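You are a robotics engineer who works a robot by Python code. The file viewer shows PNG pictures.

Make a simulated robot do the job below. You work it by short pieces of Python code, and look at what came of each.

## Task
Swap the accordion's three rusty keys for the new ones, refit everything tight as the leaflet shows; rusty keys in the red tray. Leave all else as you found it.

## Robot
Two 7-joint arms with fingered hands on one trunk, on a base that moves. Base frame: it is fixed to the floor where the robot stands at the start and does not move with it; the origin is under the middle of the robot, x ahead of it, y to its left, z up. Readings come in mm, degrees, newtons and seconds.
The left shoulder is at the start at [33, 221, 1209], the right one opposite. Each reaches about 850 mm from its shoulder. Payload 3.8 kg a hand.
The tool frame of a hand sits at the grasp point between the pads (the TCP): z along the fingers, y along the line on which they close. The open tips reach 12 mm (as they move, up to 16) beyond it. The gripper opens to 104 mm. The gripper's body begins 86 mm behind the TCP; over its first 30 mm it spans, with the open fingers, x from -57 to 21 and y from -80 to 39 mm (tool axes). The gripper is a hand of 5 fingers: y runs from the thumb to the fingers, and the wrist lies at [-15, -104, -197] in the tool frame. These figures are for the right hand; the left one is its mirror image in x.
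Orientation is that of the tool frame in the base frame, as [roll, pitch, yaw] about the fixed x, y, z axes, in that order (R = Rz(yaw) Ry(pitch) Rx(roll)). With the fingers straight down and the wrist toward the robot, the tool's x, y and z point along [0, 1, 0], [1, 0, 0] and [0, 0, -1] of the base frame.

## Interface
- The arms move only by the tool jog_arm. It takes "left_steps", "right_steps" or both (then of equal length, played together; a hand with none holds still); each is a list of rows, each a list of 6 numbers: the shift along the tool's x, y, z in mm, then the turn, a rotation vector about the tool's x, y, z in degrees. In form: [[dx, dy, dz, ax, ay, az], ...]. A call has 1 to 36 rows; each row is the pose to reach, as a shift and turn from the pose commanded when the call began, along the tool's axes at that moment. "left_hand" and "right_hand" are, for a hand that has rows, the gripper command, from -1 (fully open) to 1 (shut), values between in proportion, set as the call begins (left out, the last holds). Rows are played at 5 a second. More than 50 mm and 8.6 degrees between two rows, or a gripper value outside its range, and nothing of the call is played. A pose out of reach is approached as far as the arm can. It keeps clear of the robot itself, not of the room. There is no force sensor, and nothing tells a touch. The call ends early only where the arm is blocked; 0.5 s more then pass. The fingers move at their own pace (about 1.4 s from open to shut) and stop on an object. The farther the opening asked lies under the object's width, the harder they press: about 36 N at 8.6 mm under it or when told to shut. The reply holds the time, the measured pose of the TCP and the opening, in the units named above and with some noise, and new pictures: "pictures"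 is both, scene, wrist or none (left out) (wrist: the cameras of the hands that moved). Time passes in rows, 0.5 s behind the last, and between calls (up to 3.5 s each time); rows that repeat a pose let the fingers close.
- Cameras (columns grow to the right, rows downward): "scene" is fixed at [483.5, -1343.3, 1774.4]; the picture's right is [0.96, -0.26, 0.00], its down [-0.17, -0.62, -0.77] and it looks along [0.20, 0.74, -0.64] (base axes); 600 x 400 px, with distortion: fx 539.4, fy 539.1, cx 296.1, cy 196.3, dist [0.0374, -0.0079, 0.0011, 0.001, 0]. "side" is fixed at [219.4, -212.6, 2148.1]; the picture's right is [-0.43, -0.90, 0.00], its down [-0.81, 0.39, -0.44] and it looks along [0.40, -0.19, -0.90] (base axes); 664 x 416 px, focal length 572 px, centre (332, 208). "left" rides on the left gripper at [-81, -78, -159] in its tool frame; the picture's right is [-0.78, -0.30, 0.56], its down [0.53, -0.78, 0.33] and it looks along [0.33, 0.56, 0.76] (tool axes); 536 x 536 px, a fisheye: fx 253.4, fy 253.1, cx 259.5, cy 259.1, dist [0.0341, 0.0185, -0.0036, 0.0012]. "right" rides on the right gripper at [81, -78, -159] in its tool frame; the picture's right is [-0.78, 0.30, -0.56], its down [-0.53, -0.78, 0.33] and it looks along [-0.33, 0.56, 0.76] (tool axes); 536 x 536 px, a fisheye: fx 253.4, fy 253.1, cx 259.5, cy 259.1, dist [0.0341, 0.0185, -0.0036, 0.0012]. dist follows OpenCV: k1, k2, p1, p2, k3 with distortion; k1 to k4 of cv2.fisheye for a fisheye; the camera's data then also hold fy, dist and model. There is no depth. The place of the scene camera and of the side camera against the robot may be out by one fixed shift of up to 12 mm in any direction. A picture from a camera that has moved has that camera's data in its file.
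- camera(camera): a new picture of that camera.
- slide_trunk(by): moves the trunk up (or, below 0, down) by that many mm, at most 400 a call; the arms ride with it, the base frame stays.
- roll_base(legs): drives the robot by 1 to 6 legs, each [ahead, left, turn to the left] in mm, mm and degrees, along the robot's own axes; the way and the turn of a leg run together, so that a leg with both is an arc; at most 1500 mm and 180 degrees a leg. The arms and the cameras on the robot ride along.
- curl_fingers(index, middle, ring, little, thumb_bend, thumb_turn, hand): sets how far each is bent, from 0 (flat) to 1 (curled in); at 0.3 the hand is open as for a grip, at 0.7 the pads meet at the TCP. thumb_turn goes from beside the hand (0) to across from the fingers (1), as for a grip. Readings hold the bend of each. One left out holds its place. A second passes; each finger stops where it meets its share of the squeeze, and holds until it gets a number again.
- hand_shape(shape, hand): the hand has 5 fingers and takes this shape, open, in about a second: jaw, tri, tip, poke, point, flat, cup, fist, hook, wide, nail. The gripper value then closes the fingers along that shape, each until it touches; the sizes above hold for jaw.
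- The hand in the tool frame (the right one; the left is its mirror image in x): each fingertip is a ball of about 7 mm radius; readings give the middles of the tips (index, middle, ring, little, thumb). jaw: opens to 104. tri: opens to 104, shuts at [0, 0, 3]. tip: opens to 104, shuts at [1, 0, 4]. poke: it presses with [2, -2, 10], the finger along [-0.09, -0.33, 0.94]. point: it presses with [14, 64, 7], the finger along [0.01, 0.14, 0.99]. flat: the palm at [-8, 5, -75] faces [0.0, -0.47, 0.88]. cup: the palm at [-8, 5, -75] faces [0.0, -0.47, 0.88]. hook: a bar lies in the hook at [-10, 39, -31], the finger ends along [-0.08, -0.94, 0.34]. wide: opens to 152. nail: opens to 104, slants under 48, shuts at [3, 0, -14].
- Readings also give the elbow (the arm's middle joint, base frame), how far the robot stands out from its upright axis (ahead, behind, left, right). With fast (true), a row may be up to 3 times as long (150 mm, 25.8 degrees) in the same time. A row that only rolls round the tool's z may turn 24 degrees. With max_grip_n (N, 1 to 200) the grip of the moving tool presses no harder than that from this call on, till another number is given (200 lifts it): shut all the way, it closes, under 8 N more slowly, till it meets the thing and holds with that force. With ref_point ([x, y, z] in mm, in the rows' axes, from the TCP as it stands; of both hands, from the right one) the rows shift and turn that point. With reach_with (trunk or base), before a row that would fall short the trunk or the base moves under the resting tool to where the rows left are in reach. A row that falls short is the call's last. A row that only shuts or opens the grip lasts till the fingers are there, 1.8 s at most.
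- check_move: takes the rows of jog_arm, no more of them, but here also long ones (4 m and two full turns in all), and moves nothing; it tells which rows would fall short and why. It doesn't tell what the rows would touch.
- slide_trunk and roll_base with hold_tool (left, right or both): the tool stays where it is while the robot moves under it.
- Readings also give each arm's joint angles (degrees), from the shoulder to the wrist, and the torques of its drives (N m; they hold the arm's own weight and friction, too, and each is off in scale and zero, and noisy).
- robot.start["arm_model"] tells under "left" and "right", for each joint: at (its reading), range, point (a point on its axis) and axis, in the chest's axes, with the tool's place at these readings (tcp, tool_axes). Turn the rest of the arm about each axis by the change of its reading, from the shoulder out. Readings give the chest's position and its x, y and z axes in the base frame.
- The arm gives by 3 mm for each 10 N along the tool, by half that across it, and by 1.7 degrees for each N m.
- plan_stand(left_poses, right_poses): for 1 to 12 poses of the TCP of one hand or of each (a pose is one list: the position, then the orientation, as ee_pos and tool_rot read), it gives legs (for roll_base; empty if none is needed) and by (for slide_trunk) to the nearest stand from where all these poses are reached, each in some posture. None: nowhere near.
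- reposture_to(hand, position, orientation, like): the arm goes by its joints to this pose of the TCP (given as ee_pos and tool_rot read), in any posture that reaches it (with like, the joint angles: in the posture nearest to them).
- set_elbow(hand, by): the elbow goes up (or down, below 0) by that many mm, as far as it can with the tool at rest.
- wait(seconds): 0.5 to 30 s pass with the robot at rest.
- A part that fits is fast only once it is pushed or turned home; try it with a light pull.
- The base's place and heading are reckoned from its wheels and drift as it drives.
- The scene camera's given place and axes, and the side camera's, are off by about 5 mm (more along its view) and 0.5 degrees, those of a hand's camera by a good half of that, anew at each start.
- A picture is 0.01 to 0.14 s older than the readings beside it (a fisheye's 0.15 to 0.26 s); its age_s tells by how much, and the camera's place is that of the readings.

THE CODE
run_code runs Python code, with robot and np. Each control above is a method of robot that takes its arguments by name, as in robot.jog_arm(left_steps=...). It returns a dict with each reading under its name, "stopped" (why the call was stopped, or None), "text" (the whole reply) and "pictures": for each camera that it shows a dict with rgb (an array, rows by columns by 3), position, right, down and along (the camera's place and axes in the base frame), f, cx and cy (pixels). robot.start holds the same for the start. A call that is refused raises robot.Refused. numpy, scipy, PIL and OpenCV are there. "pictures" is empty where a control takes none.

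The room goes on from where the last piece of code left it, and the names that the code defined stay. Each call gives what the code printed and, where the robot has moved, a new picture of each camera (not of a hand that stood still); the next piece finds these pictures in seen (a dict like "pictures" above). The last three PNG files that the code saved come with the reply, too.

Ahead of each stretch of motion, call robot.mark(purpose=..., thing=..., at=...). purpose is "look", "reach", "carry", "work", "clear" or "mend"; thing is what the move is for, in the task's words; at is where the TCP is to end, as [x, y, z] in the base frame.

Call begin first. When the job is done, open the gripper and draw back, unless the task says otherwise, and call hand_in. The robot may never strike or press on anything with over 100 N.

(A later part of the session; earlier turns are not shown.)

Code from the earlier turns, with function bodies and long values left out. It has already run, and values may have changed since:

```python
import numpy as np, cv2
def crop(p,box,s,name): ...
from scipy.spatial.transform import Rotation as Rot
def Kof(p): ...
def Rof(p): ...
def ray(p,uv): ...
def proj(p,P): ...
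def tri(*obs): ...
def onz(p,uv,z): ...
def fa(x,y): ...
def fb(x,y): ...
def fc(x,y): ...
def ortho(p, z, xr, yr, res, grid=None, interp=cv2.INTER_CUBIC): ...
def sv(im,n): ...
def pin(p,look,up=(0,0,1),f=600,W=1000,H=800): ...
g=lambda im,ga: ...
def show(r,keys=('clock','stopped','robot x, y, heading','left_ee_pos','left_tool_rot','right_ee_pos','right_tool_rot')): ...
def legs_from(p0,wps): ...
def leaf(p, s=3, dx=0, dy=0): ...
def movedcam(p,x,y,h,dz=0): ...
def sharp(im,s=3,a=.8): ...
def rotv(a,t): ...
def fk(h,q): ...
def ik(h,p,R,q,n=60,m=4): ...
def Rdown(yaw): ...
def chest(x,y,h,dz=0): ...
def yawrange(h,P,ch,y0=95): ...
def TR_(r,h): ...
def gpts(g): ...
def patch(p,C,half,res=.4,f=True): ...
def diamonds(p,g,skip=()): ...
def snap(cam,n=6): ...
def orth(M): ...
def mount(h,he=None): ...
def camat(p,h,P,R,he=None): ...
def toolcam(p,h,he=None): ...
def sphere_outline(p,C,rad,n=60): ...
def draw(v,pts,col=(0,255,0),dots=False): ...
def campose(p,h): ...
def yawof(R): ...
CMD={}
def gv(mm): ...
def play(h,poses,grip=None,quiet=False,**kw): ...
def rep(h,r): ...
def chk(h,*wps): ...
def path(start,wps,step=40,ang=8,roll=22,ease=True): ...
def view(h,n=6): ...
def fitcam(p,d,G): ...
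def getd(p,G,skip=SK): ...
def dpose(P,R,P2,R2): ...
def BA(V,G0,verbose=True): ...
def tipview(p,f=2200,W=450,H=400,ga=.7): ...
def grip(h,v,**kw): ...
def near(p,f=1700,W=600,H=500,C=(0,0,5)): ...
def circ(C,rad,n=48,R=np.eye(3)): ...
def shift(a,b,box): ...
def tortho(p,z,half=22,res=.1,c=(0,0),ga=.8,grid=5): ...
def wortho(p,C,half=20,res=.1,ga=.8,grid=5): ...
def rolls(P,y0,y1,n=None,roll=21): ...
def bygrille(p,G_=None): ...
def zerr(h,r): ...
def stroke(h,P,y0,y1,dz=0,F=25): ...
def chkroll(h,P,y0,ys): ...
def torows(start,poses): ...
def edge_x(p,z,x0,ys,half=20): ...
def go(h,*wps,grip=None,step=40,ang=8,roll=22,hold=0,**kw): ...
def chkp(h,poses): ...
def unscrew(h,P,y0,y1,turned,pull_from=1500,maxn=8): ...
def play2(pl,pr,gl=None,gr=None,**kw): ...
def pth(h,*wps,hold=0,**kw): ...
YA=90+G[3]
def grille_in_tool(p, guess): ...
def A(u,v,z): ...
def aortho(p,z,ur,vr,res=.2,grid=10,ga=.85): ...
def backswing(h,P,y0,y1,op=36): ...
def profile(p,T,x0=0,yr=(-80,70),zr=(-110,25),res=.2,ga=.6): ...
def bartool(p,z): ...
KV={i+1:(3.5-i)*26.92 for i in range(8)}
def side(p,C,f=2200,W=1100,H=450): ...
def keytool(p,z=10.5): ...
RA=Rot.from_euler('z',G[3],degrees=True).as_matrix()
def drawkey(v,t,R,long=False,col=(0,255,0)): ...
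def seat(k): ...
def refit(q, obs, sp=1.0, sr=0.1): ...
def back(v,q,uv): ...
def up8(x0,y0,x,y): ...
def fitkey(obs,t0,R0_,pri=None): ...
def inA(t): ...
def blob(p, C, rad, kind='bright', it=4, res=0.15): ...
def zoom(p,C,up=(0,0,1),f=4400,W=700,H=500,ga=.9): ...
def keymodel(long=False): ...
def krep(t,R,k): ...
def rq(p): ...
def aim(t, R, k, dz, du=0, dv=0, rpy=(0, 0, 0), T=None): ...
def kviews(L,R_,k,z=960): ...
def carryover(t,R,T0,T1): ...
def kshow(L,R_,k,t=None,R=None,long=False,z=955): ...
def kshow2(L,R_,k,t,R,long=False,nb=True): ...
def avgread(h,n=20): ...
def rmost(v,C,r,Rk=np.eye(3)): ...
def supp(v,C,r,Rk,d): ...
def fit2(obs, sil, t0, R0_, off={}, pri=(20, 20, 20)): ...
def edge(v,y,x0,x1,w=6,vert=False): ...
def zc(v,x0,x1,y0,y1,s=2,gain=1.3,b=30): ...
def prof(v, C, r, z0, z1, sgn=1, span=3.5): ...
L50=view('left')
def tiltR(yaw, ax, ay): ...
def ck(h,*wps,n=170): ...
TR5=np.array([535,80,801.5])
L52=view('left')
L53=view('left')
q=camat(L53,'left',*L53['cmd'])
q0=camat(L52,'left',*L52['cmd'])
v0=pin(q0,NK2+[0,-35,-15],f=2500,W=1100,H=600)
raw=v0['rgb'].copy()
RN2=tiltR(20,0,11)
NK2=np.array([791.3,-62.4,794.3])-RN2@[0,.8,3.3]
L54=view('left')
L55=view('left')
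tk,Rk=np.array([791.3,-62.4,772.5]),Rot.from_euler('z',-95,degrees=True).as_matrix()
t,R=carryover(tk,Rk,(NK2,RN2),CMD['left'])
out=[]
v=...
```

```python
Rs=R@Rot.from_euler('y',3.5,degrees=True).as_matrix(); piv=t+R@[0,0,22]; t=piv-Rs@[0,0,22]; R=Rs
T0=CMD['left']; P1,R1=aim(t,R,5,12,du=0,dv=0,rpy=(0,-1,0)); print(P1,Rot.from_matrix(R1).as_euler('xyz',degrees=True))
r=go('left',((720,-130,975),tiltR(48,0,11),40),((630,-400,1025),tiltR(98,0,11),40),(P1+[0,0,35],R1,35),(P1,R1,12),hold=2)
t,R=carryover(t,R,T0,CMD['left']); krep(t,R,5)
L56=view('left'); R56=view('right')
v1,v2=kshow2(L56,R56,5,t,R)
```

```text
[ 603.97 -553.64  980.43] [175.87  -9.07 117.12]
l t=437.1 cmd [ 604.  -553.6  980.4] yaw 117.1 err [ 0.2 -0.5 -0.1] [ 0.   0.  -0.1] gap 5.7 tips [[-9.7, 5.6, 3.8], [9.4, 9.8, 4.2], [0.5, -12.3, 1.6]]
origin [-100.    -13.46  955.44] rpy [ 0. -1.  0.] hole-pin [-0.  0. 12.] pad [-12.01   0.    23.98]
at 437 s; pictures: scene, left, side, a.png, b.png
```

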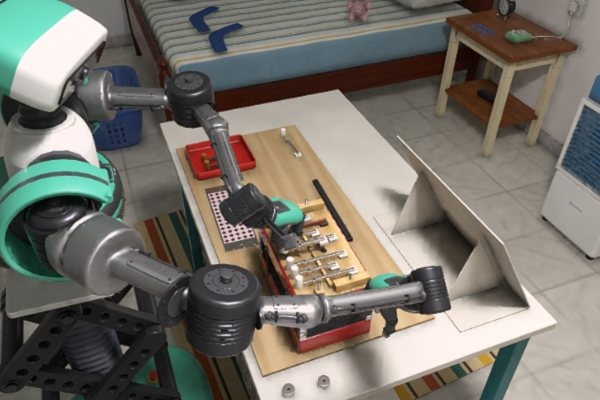

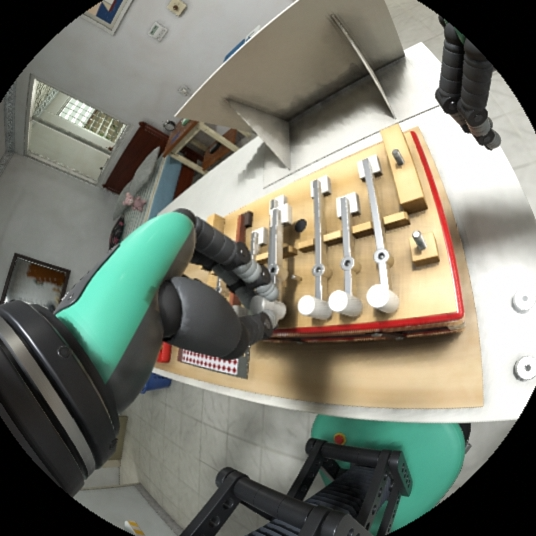

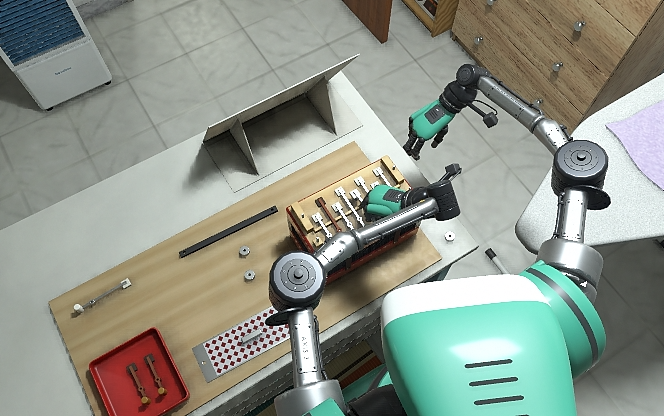

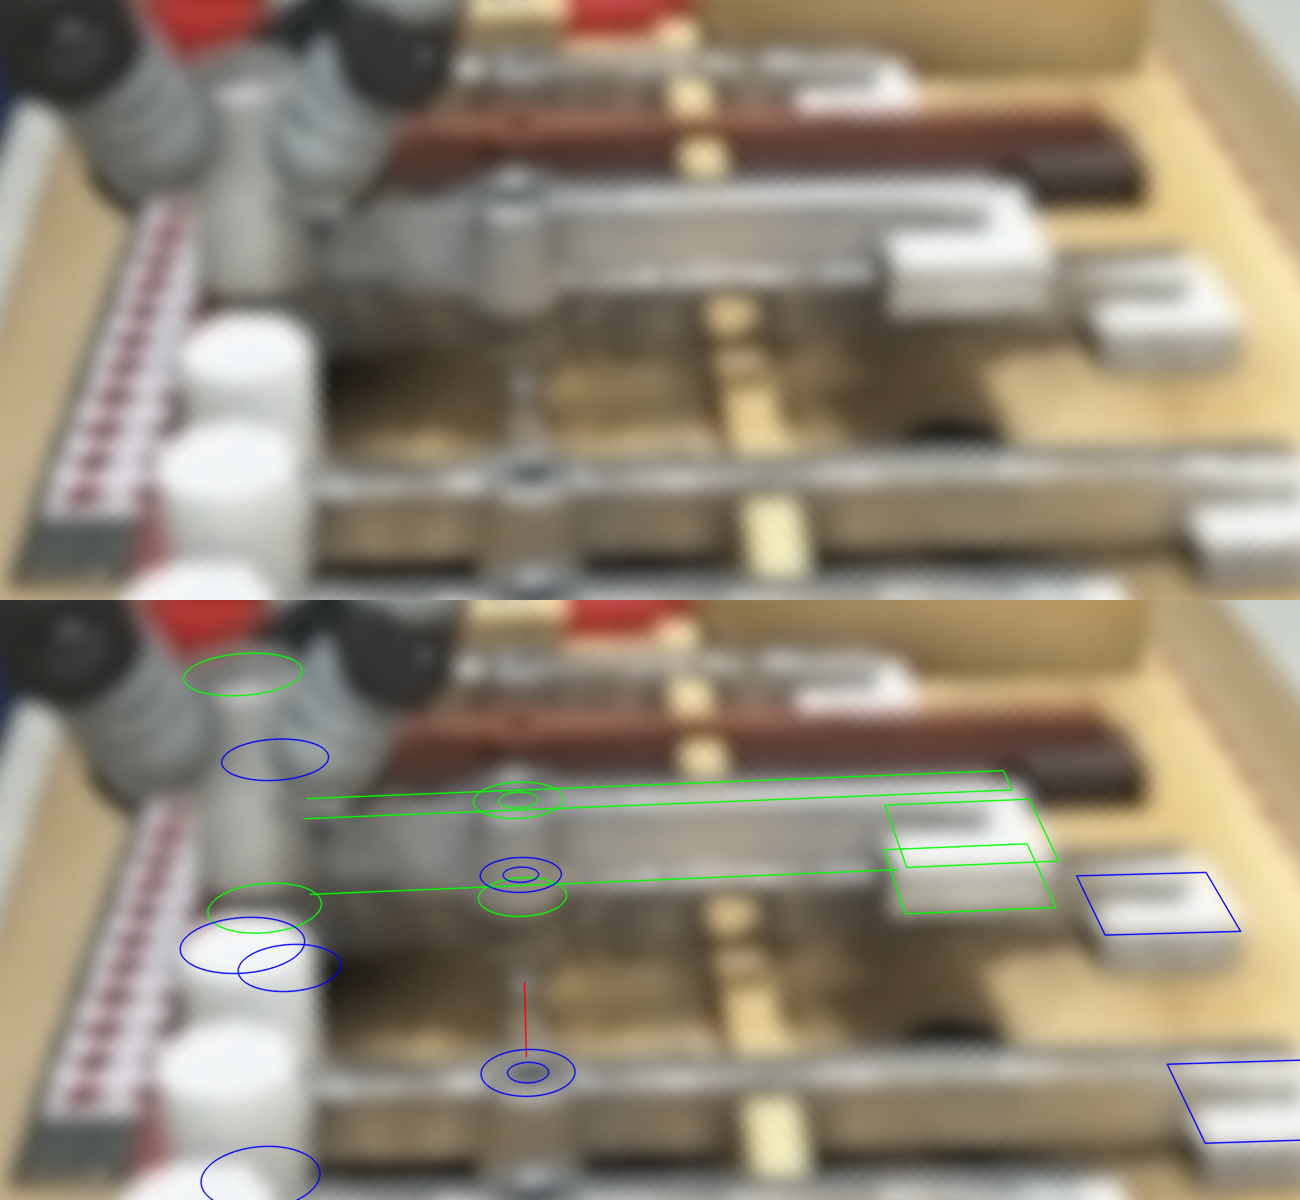

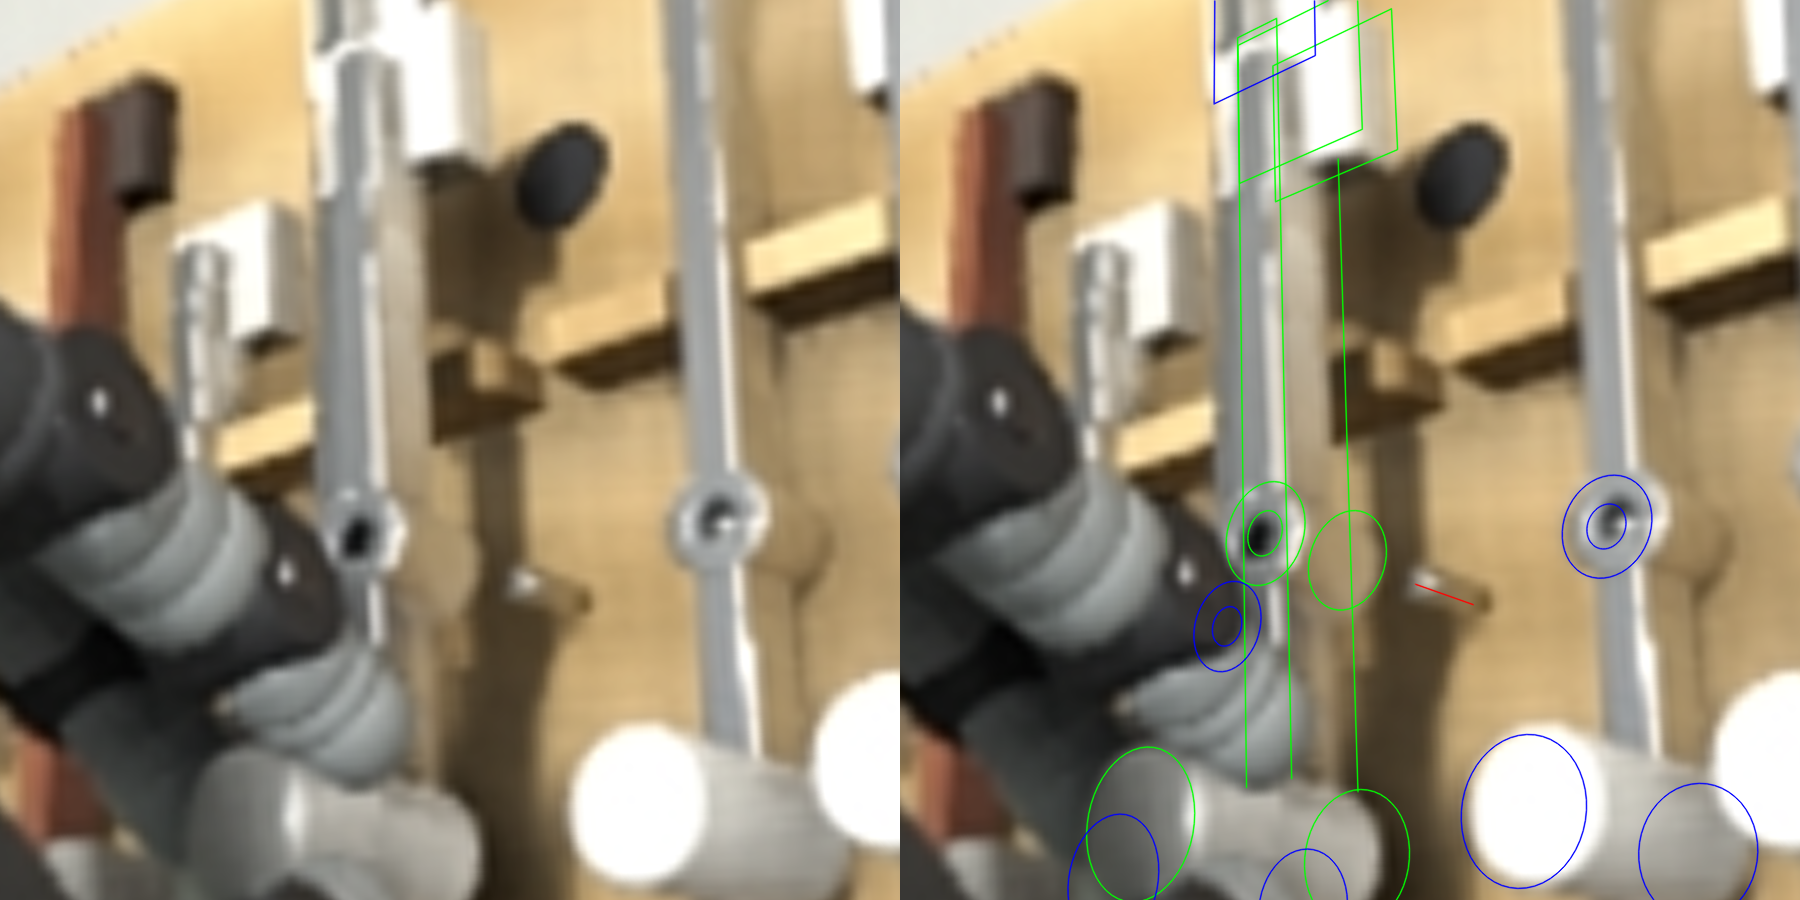

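```python
v1,v2=kviews(L56,R56,5,955)
a=zc(v1,400,650,130,530,2,1.5); b=zc(v2,280,800,380,780,2,1.3)
sv(np.hstack([a,b]),'c.png')
print('pin model',proj(v2,np.array([A(-68,KV[5],z) for z in(933,943.6,945.6)])),supp(v2,A(-68,KV[5],933),2,RA,(1,0)),'k6',supp(v2,A(-68,KV[6],933),5.6,RA,(1,0)),edge(v2,550,815,850))
print('pin base right',edge(v2,600,580,610,3),'boss right',edge(v2,570,460,490))
print('lever left',edge(v2,280,300,330),edge(v2,450,300,330))
print('side boss',edge(v1,517,300,335,vert=True))
S=snap('side',10); print(S.keys())
def sidecrop(S,c,w=40,s=12):
    x,y=c; im=S['rgb'][y-w:y+w,x-w:x+w]; return cv2.resize(im,None,fx=s,fy=s,interpolation=cv2.INTER_CUBIC)
sv(sidecrop(S,(358,198)),'d.png')
```

```text
pin model [[573.06 604.27]
 [516.97 584.48]
 [505.96 580.6 ]] 586.9596357476291 k6 817.9818637855803 834.5
pin base right 591.5 boss right 478.0
lever left 315.6 314.6
side boss 314.5
dict_keys(['position', 'right', 'down', 'along', 'f', 'cx', 'cy', 'age_s', 'rgb', 'rgbf'])
at 437 s; pictures: c.png, d.png
```

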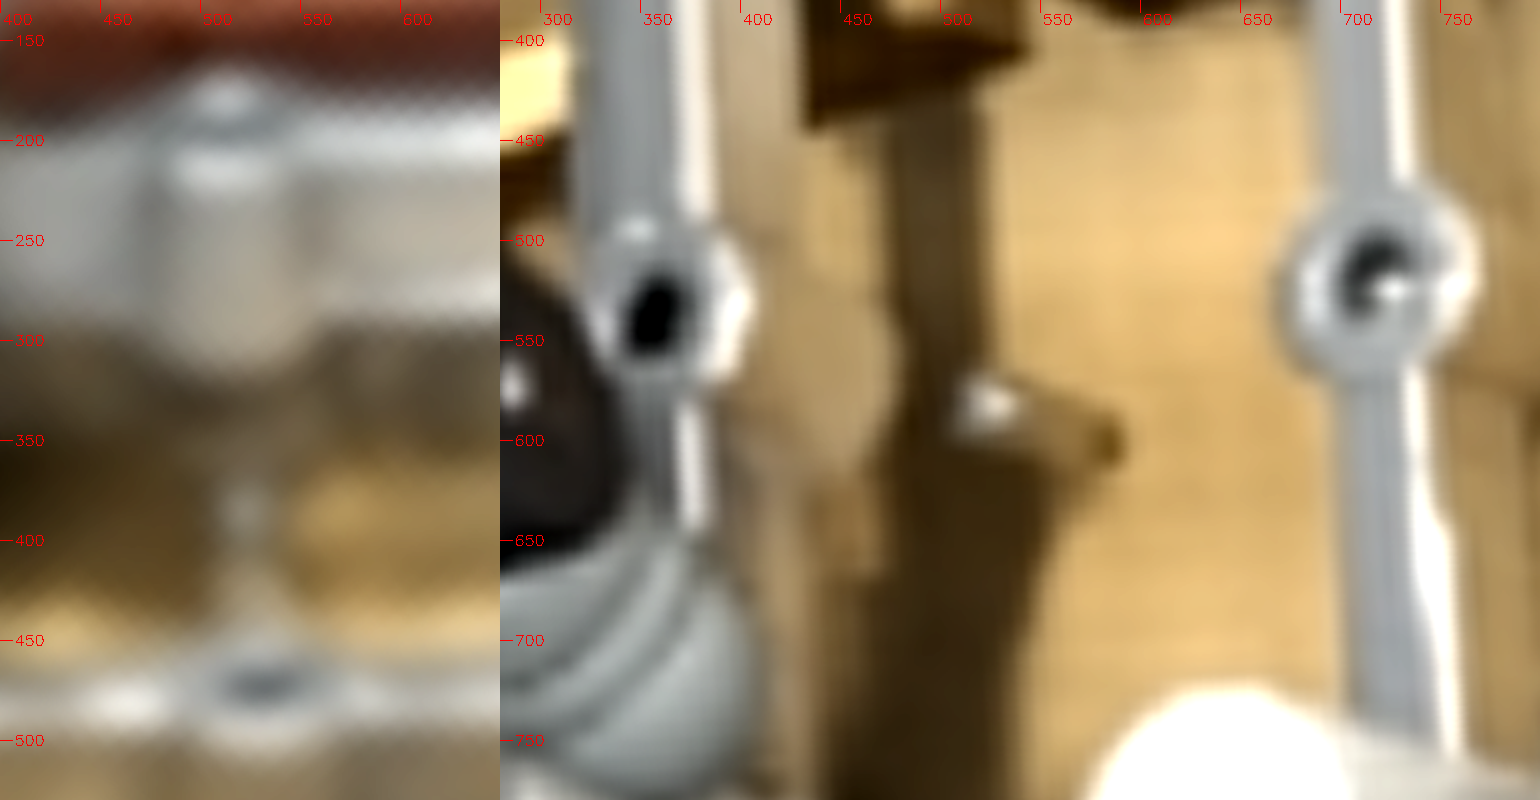

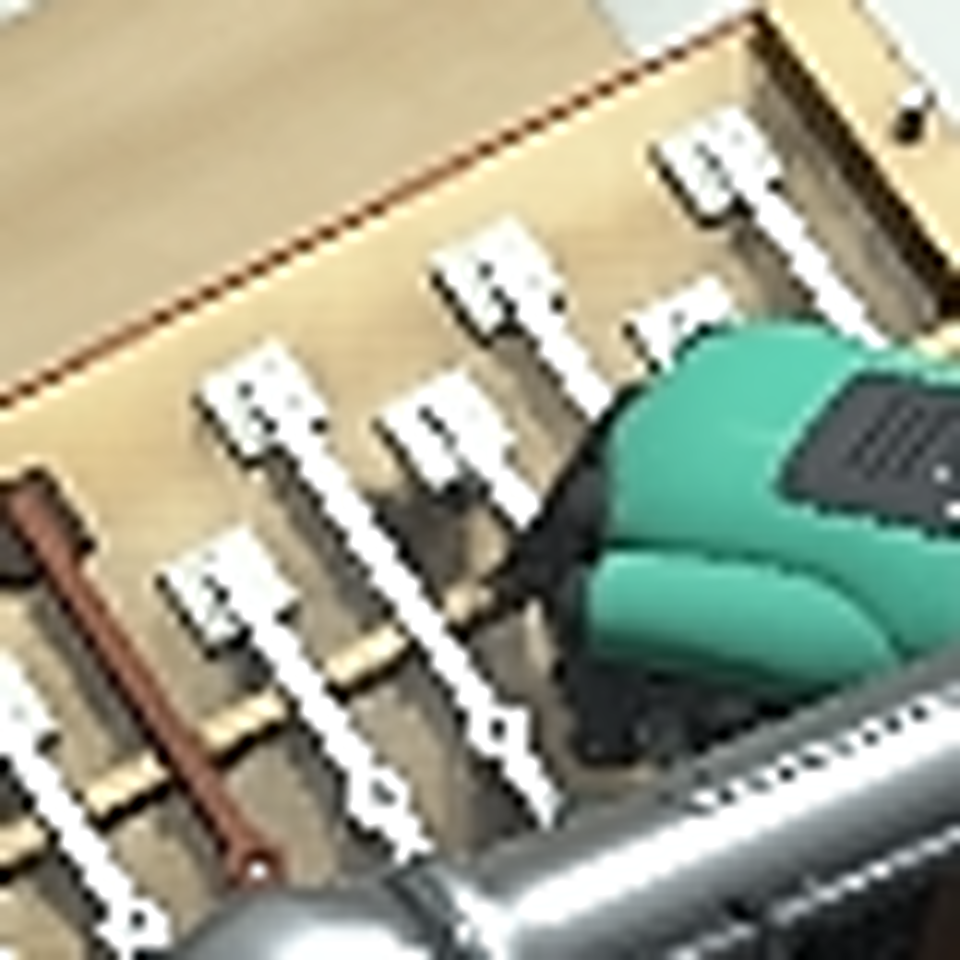

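```python
a=aortho(camat(L50,'left',*L50['cmd']),933,(-125,35),(-115,-10),.15)
b=aortho(camat(L56,'left',*L56['cmd']),933,(-125,35),(-75,30),.15)
print(a.shape,b.shape); sv(np.hstack([a,b]),'a.png')
print(inA(camat(L50,'left',*L50['cmd'])['position']),inA(v2['position']),inA(v1['position']))
```

```text
(1067, 700, 3) (1067, 700, 3)
[-177.27  -94.11 1134.8 ] [-135.03 -144.86 1114.81] [ -69.69 -305.4  1098.4 ]
at 437 s; pictures: a.png
```

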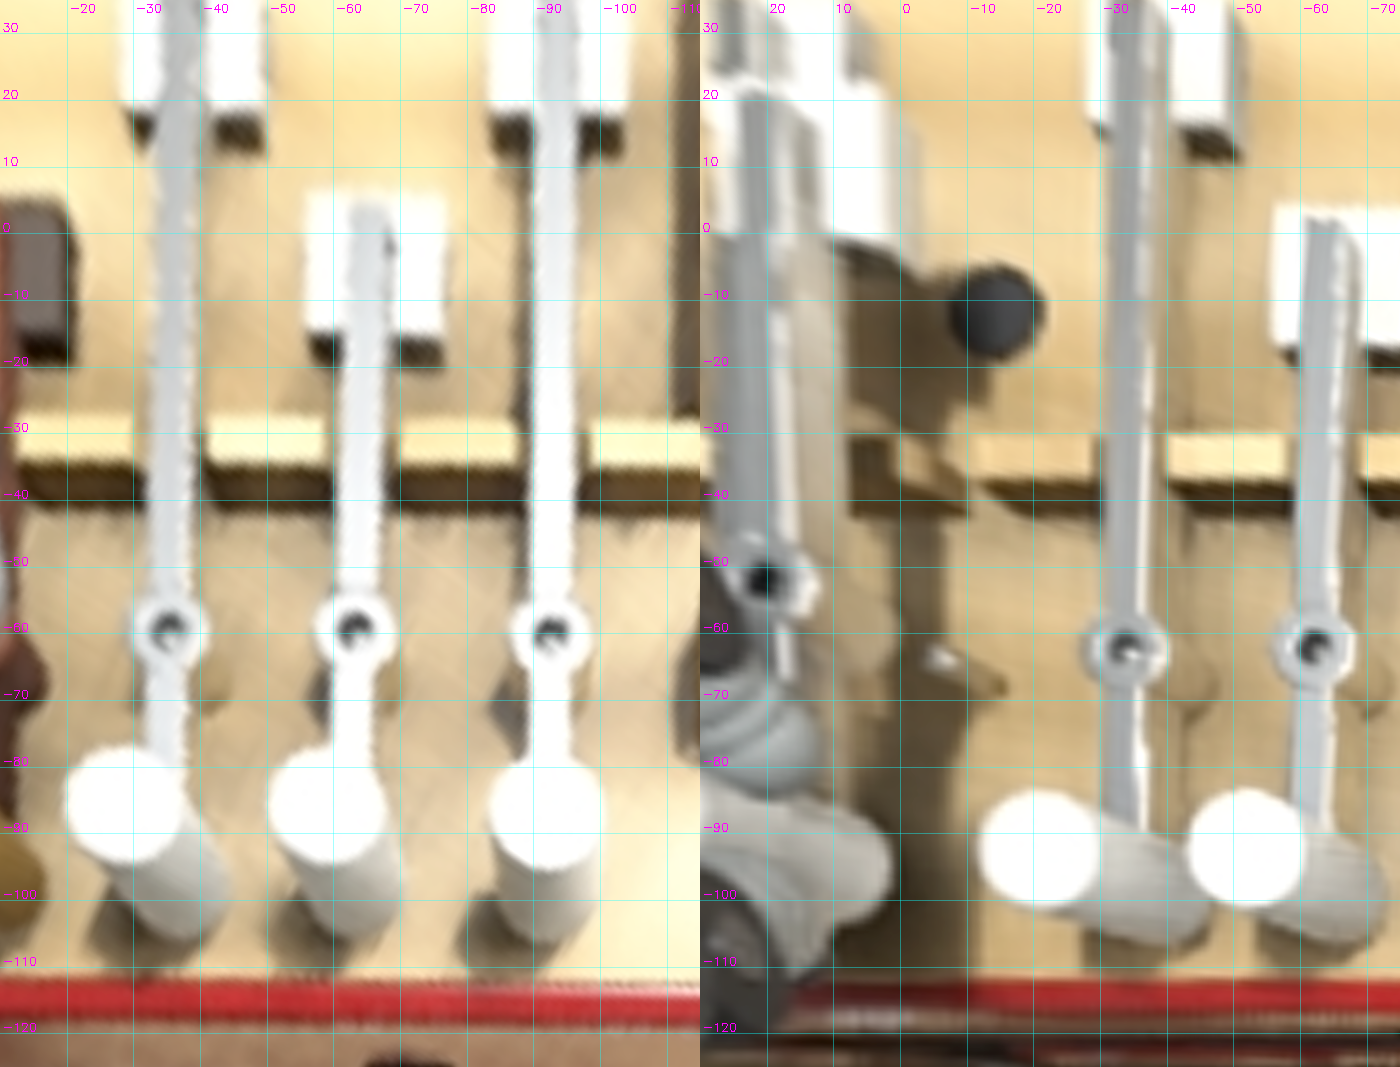

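```python
t=t+RA@np.array([-.5,2.5,-.8]); R=Rot.from_rotvec(np.radians([0,0,0.5])).as_matrix()@R@Rot.from_euler('y',.7,degrees=True).as_matrix(); t=t+(A(-68.5,KV[5]+2.5,955.2)-(t+R@[32,0,0])); krep(t,R,5)
T0=CMD['left']; P1,R1=aim(t,R,5,3.0,du=-.2,dv=0,rpy=(0,-.7,0))
r=go('left',(P1,R1,3),hold=2)
t,R=carryover(t,R,T0,CMD['left']); krep(t,R,5)
L57=view('left'); R57=view('right')
v1,v2=kshow2(L57,R57,5,t,R)
v1,v2=kviews(L57,R57,5,955)
sv(np.hstack([zc(v1,400,650,180,580,2,1.5),zc(v2,330,850,380,780,2,1.3)]),'c.png')
```

```text
origin [-100.5   -11.24  955.03] rpy [ 0.  -0.3  0.5] hole-pin [-0.5  2.5 11.2] pad [-12.5    2.99  22.49]
l t=438.2 cmd [ 604.1 -555.9  972. ] yaw 116.7 err [-1.4 -1.  -0.1] [-0.1  0.   0. ] gap 4.7 tips [[-10.0, 7.4, 3.4], [9.4, 9.8, 4.2], [-0.7, -12.0, 3.3]]
origin [-100.2   -13.46  946.61] rpy [-0.  -0.7  0. ] hole-pin [-0.2 -0.   3. ] pad [-12.2    0.    14.68]
at 438 s; pictures: scene, left, side, a.png, b.png, c.png
```

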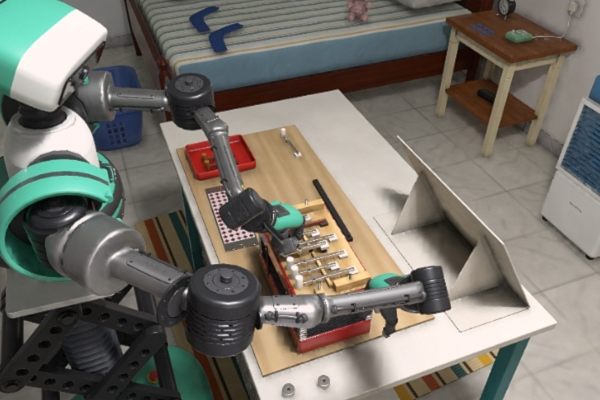

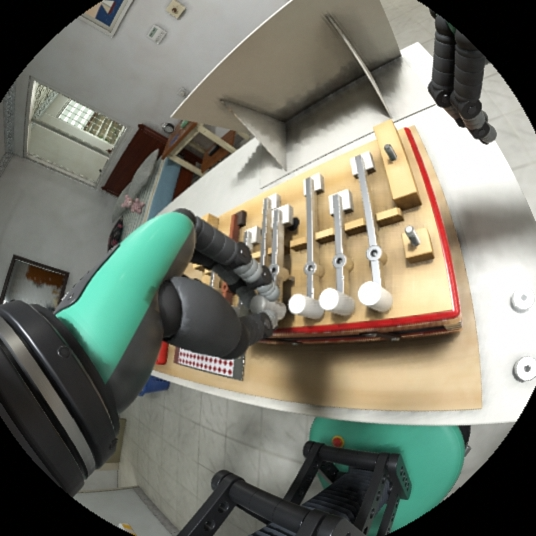

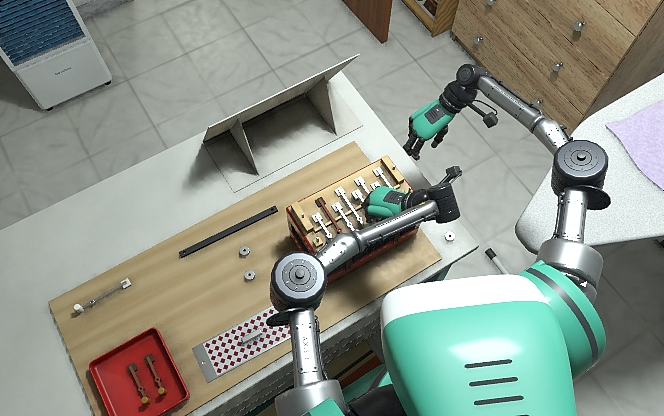

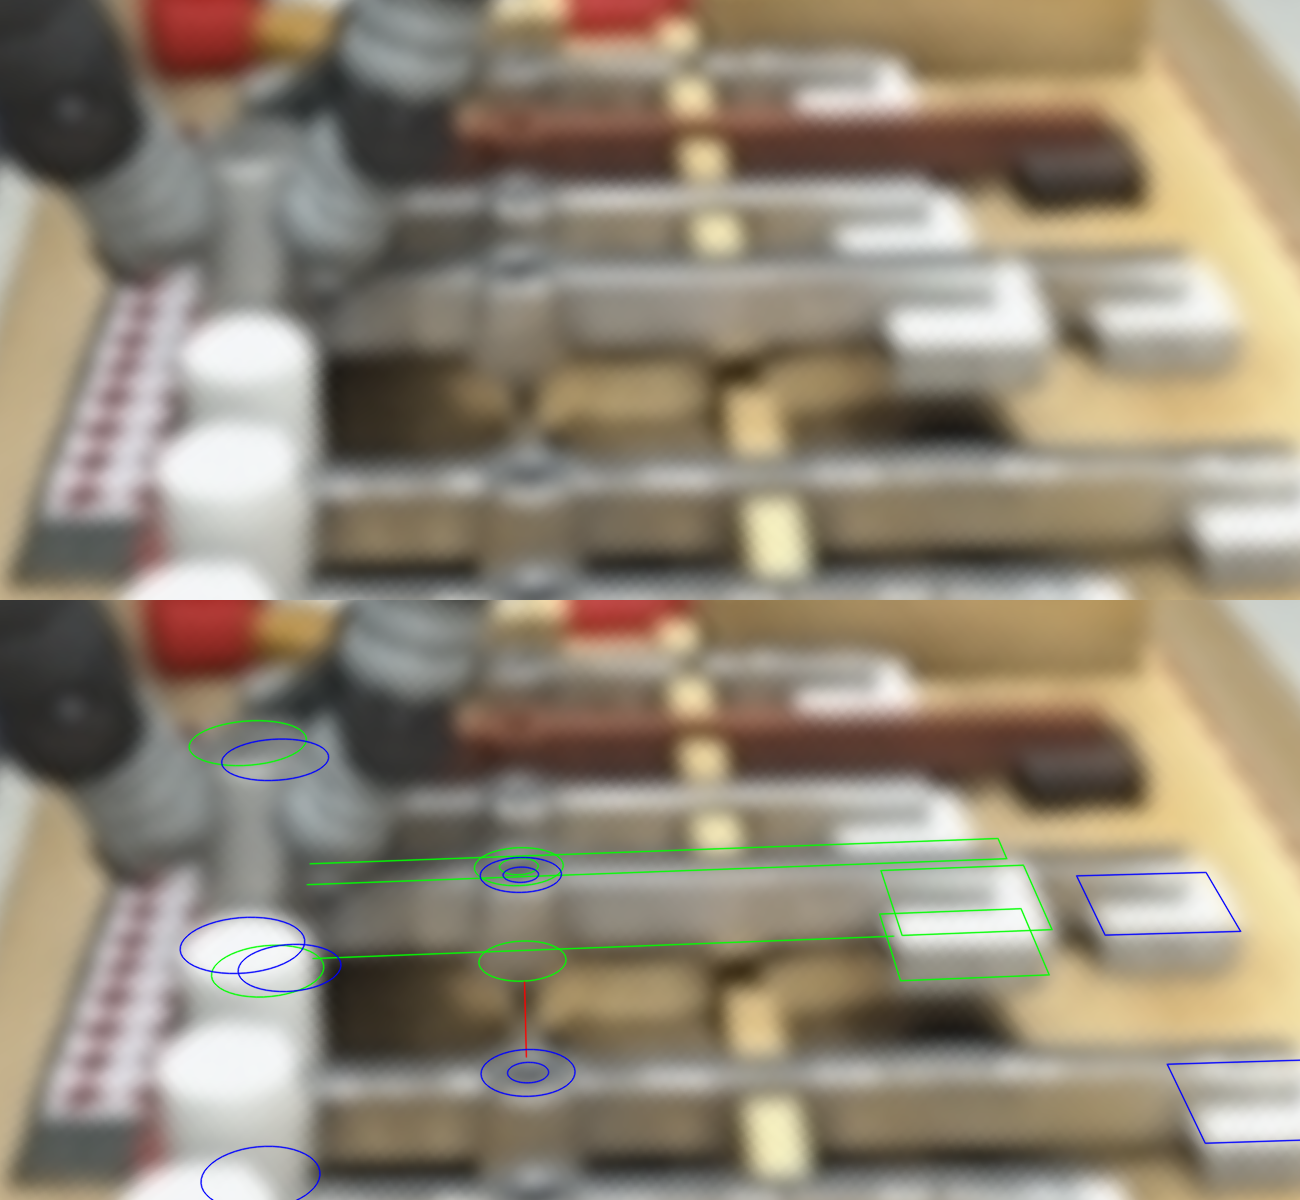

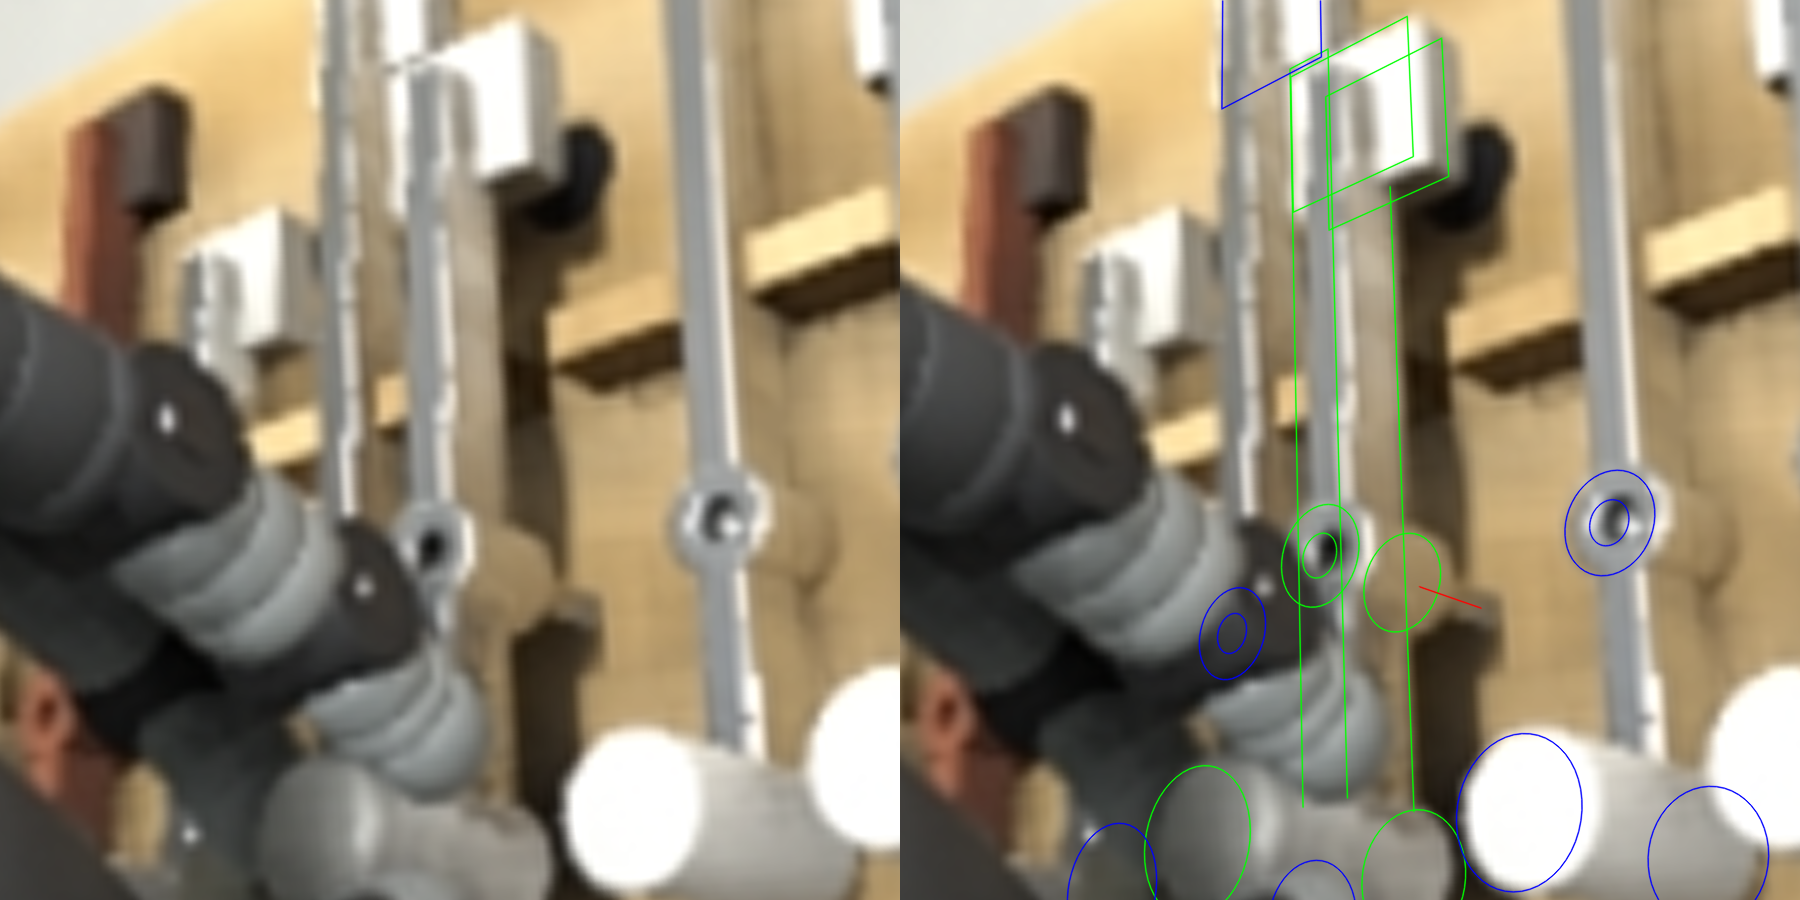

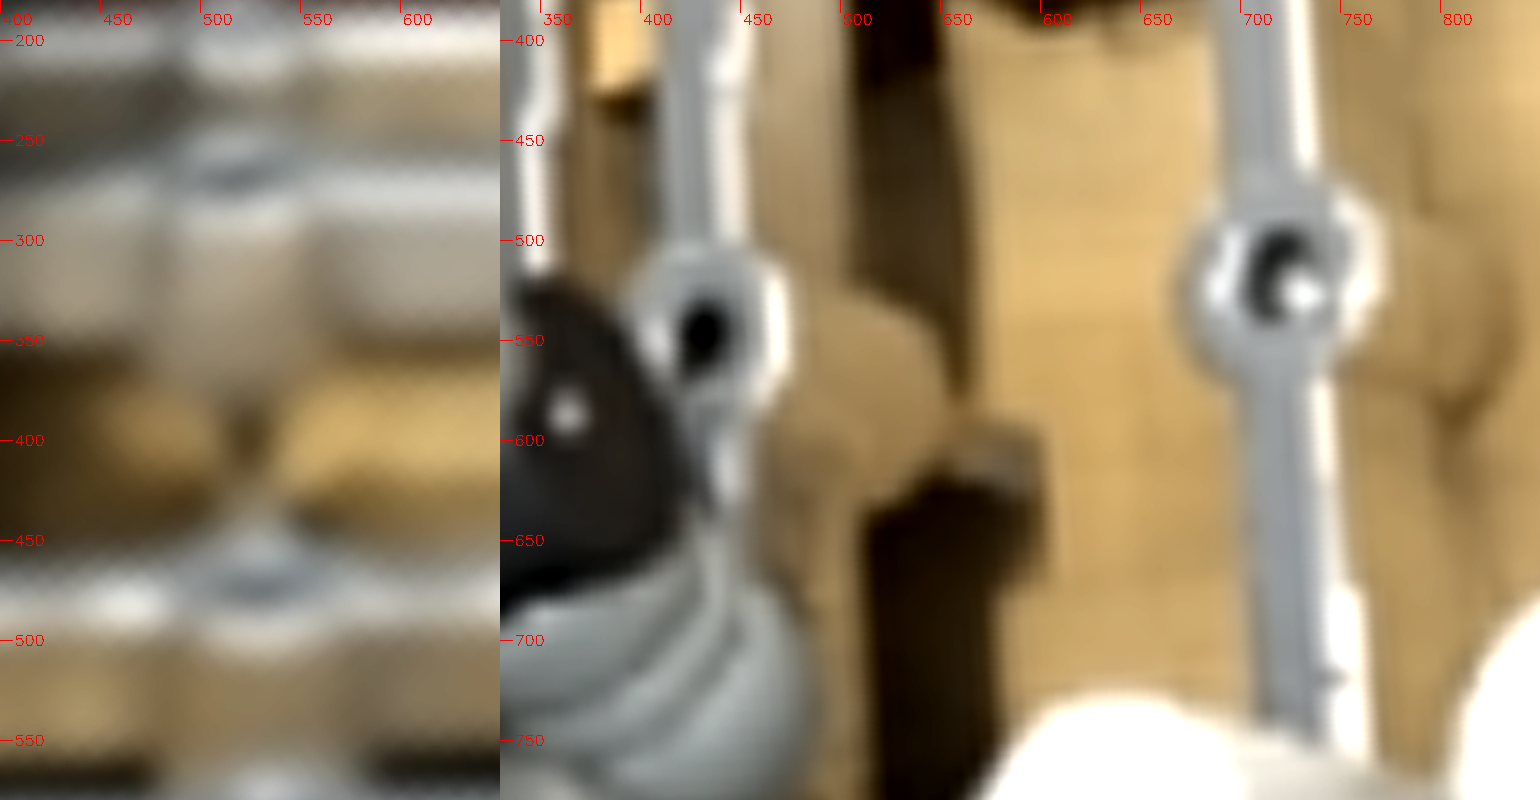

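```python
t=t+RA@np.array([-.5,-.5,.3])
T0=CMD['left']; d=RA@np.array([.5,.4,0]); P1=T0[0]+d+[0,0,-5.5]
r=go('left',(T0[0]+d+[0,0,-1],T0[1],4),(P1,T0[1],1.5),hold=2)
t,R=carryover(t,R,T0,CMD['left']); krep(t,R,5)
L58=view('left'); R58=view('right')
v1,v2=kshow2(L58,R58,5,t,R)
```

```text
l t=439.5 cmd [ 604.6 -555.4  966.5] yaw 116.7 err [0.8 0.3 0.2] [-0.1  0.   0. ] gap 4.5 tips [[-10.0, 7.4, 3.4], [9.4, 9.8, 4.2], [-0.7, -12.0, 3.3]]
origin [-100.2   -13.56  941.41] rpy [-0.  -0.7  0. ] hole-pin [-0.2 -0.1 -2.2] pad [-12.2   -0.1    9.48]
at 440 s; pictures: scene, left, side, a.png, b.png
```

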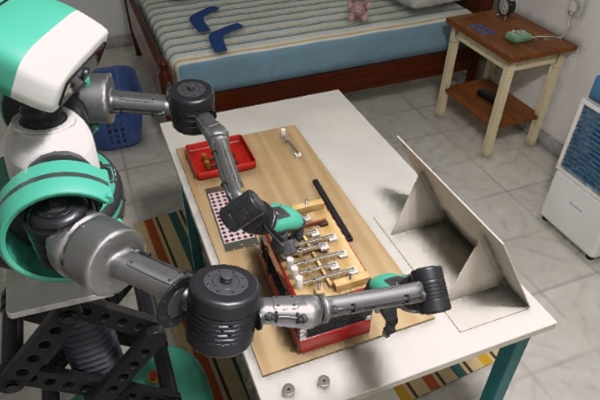

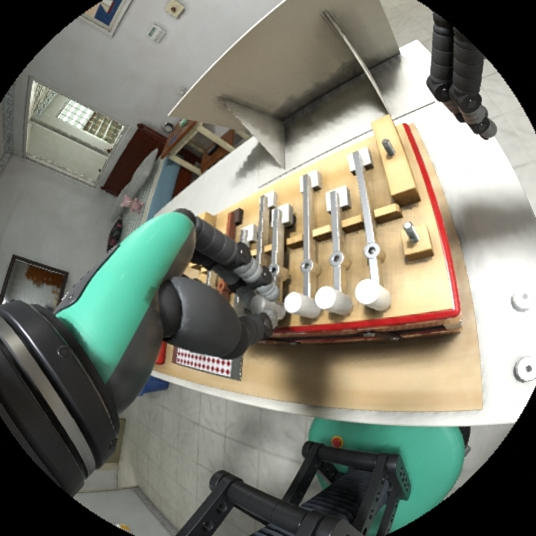

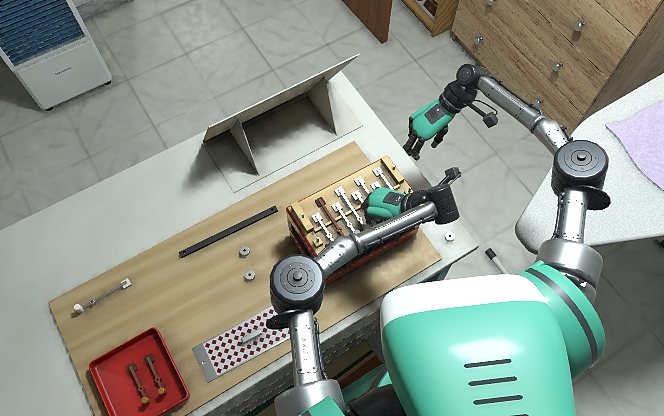

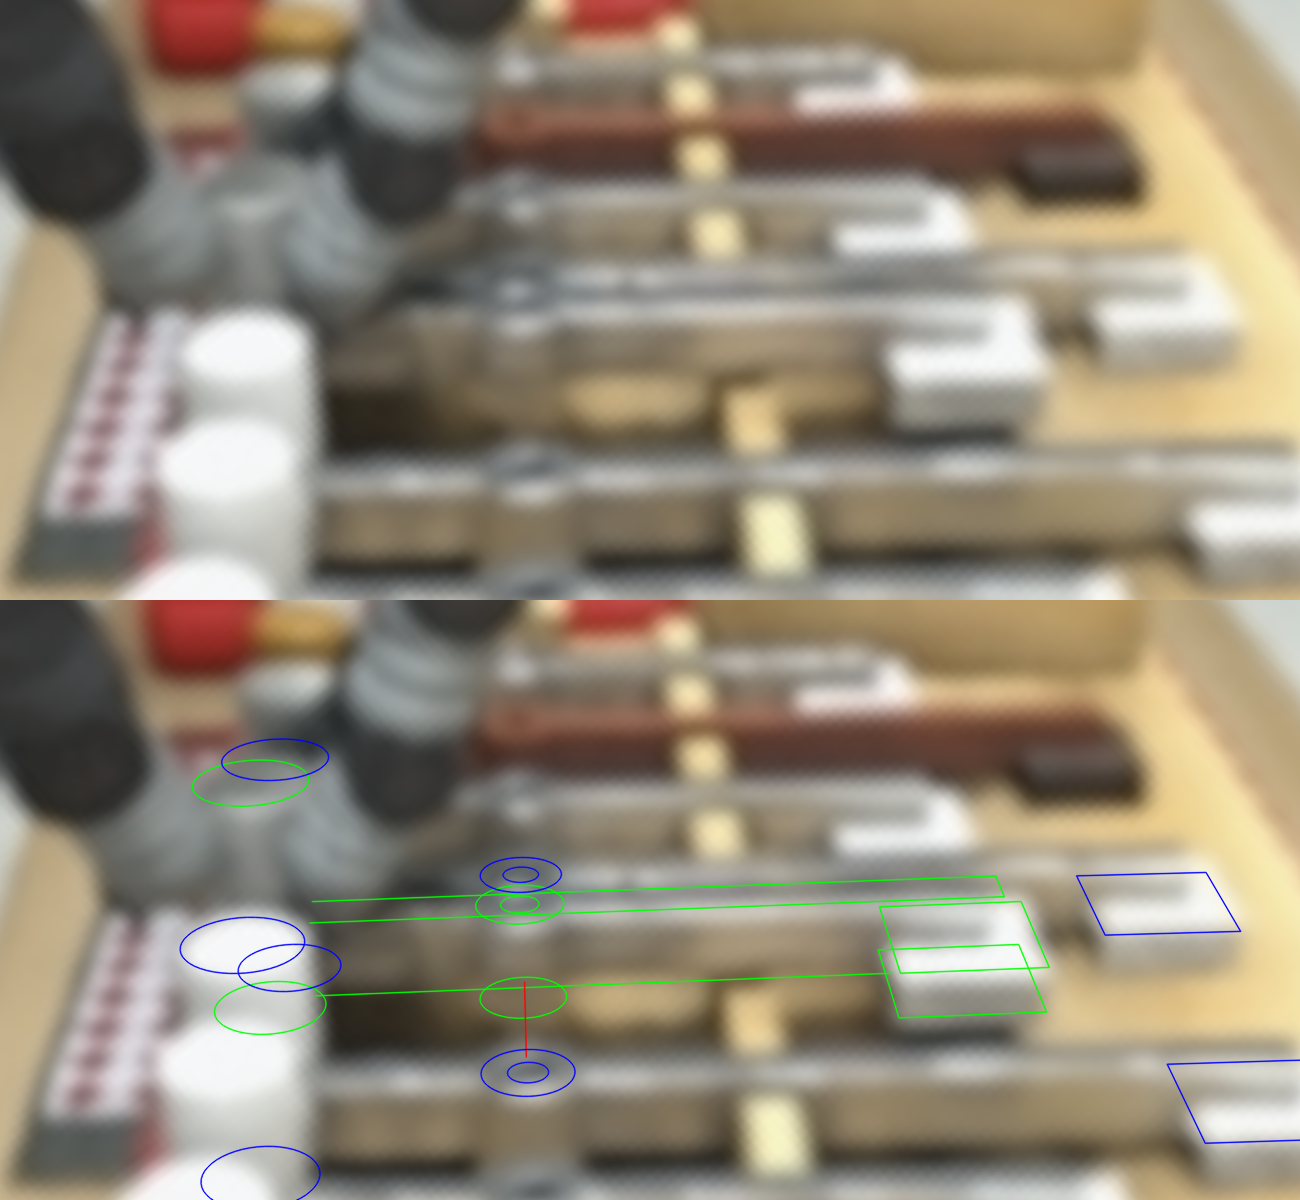

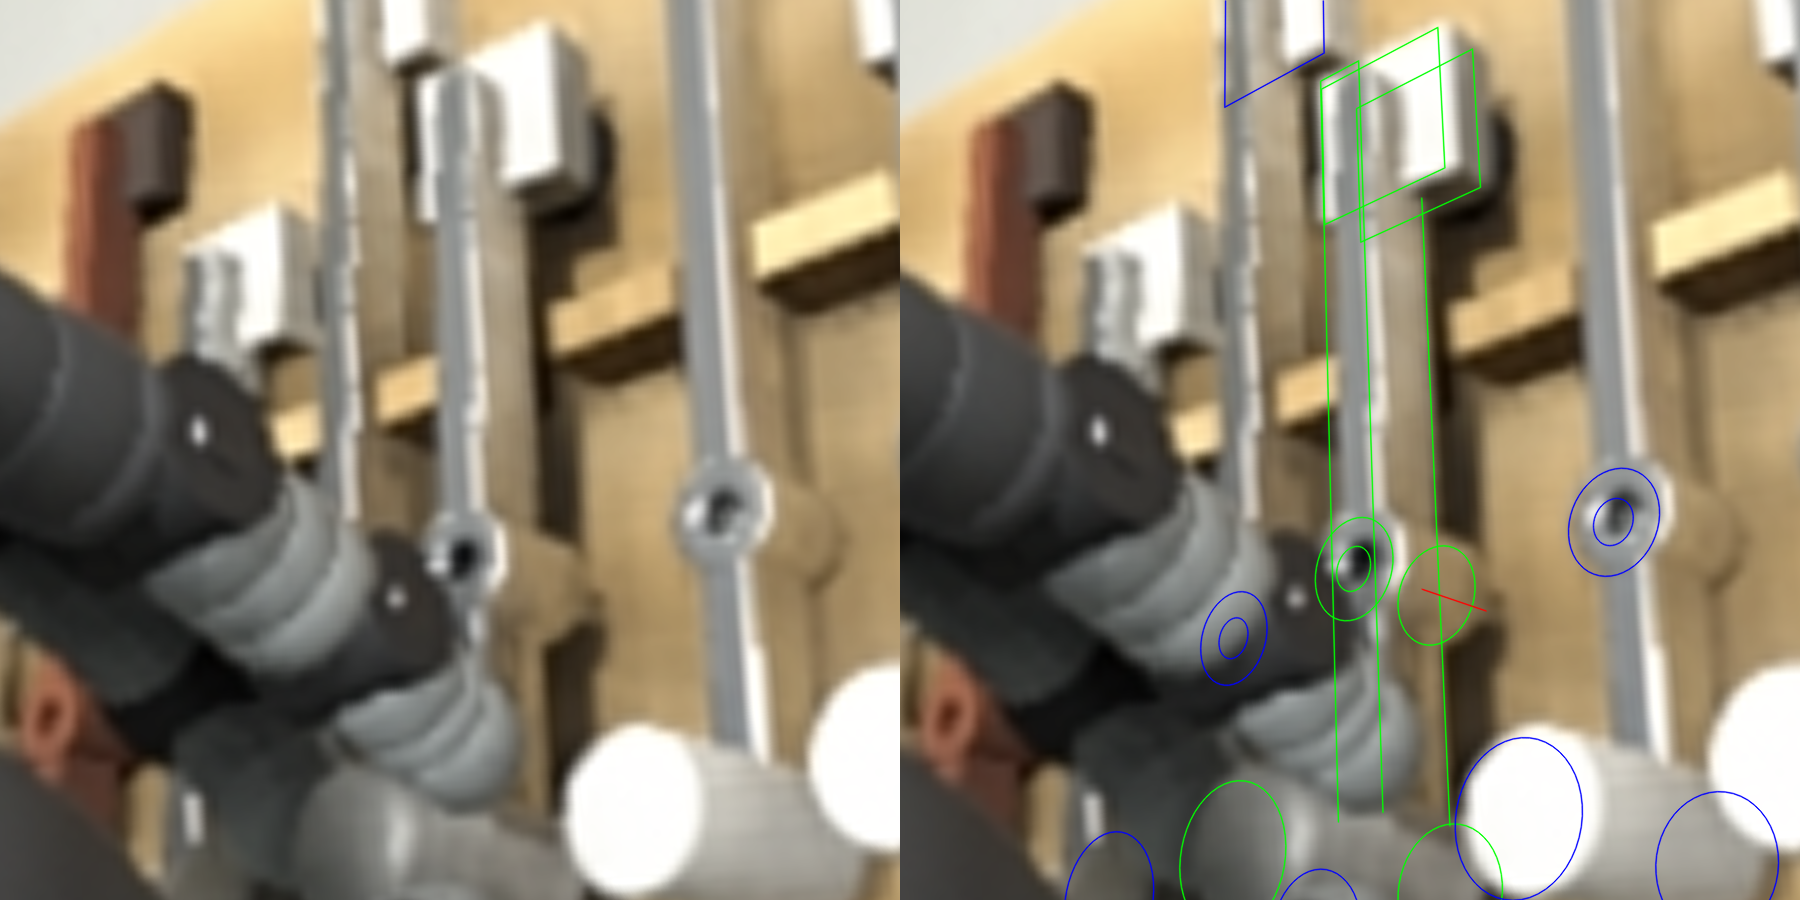

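```python
T0=CMD['left']
P1,R1=aim(t,R,5,-12,du=-.2,dv=-.1,rpy=(0,-.3,0))
robot.mark(purpose='work',thing='new short key',at=[float(x) for x in P1])
r=go('left',(P1,R1,2.5),hold=1)
L59=view('left'); R59=view('right')
v1,v2=kshow2(L59,R59,5,*seat(5))
```

```text
l t=440.6 cmd [ 604.8 -555.4  956.9] yaw 116.6 err [-0.5  0.1  0.8] [ 0.  0. -0.] gap 4.7 tips [[-9.9, 6.6, 4.8], [9.6, 9.5, 4.2], [-0.7, -12.0, 3.3]]
at 441 s; pictures: scene, left, side, a.png, b.png
```

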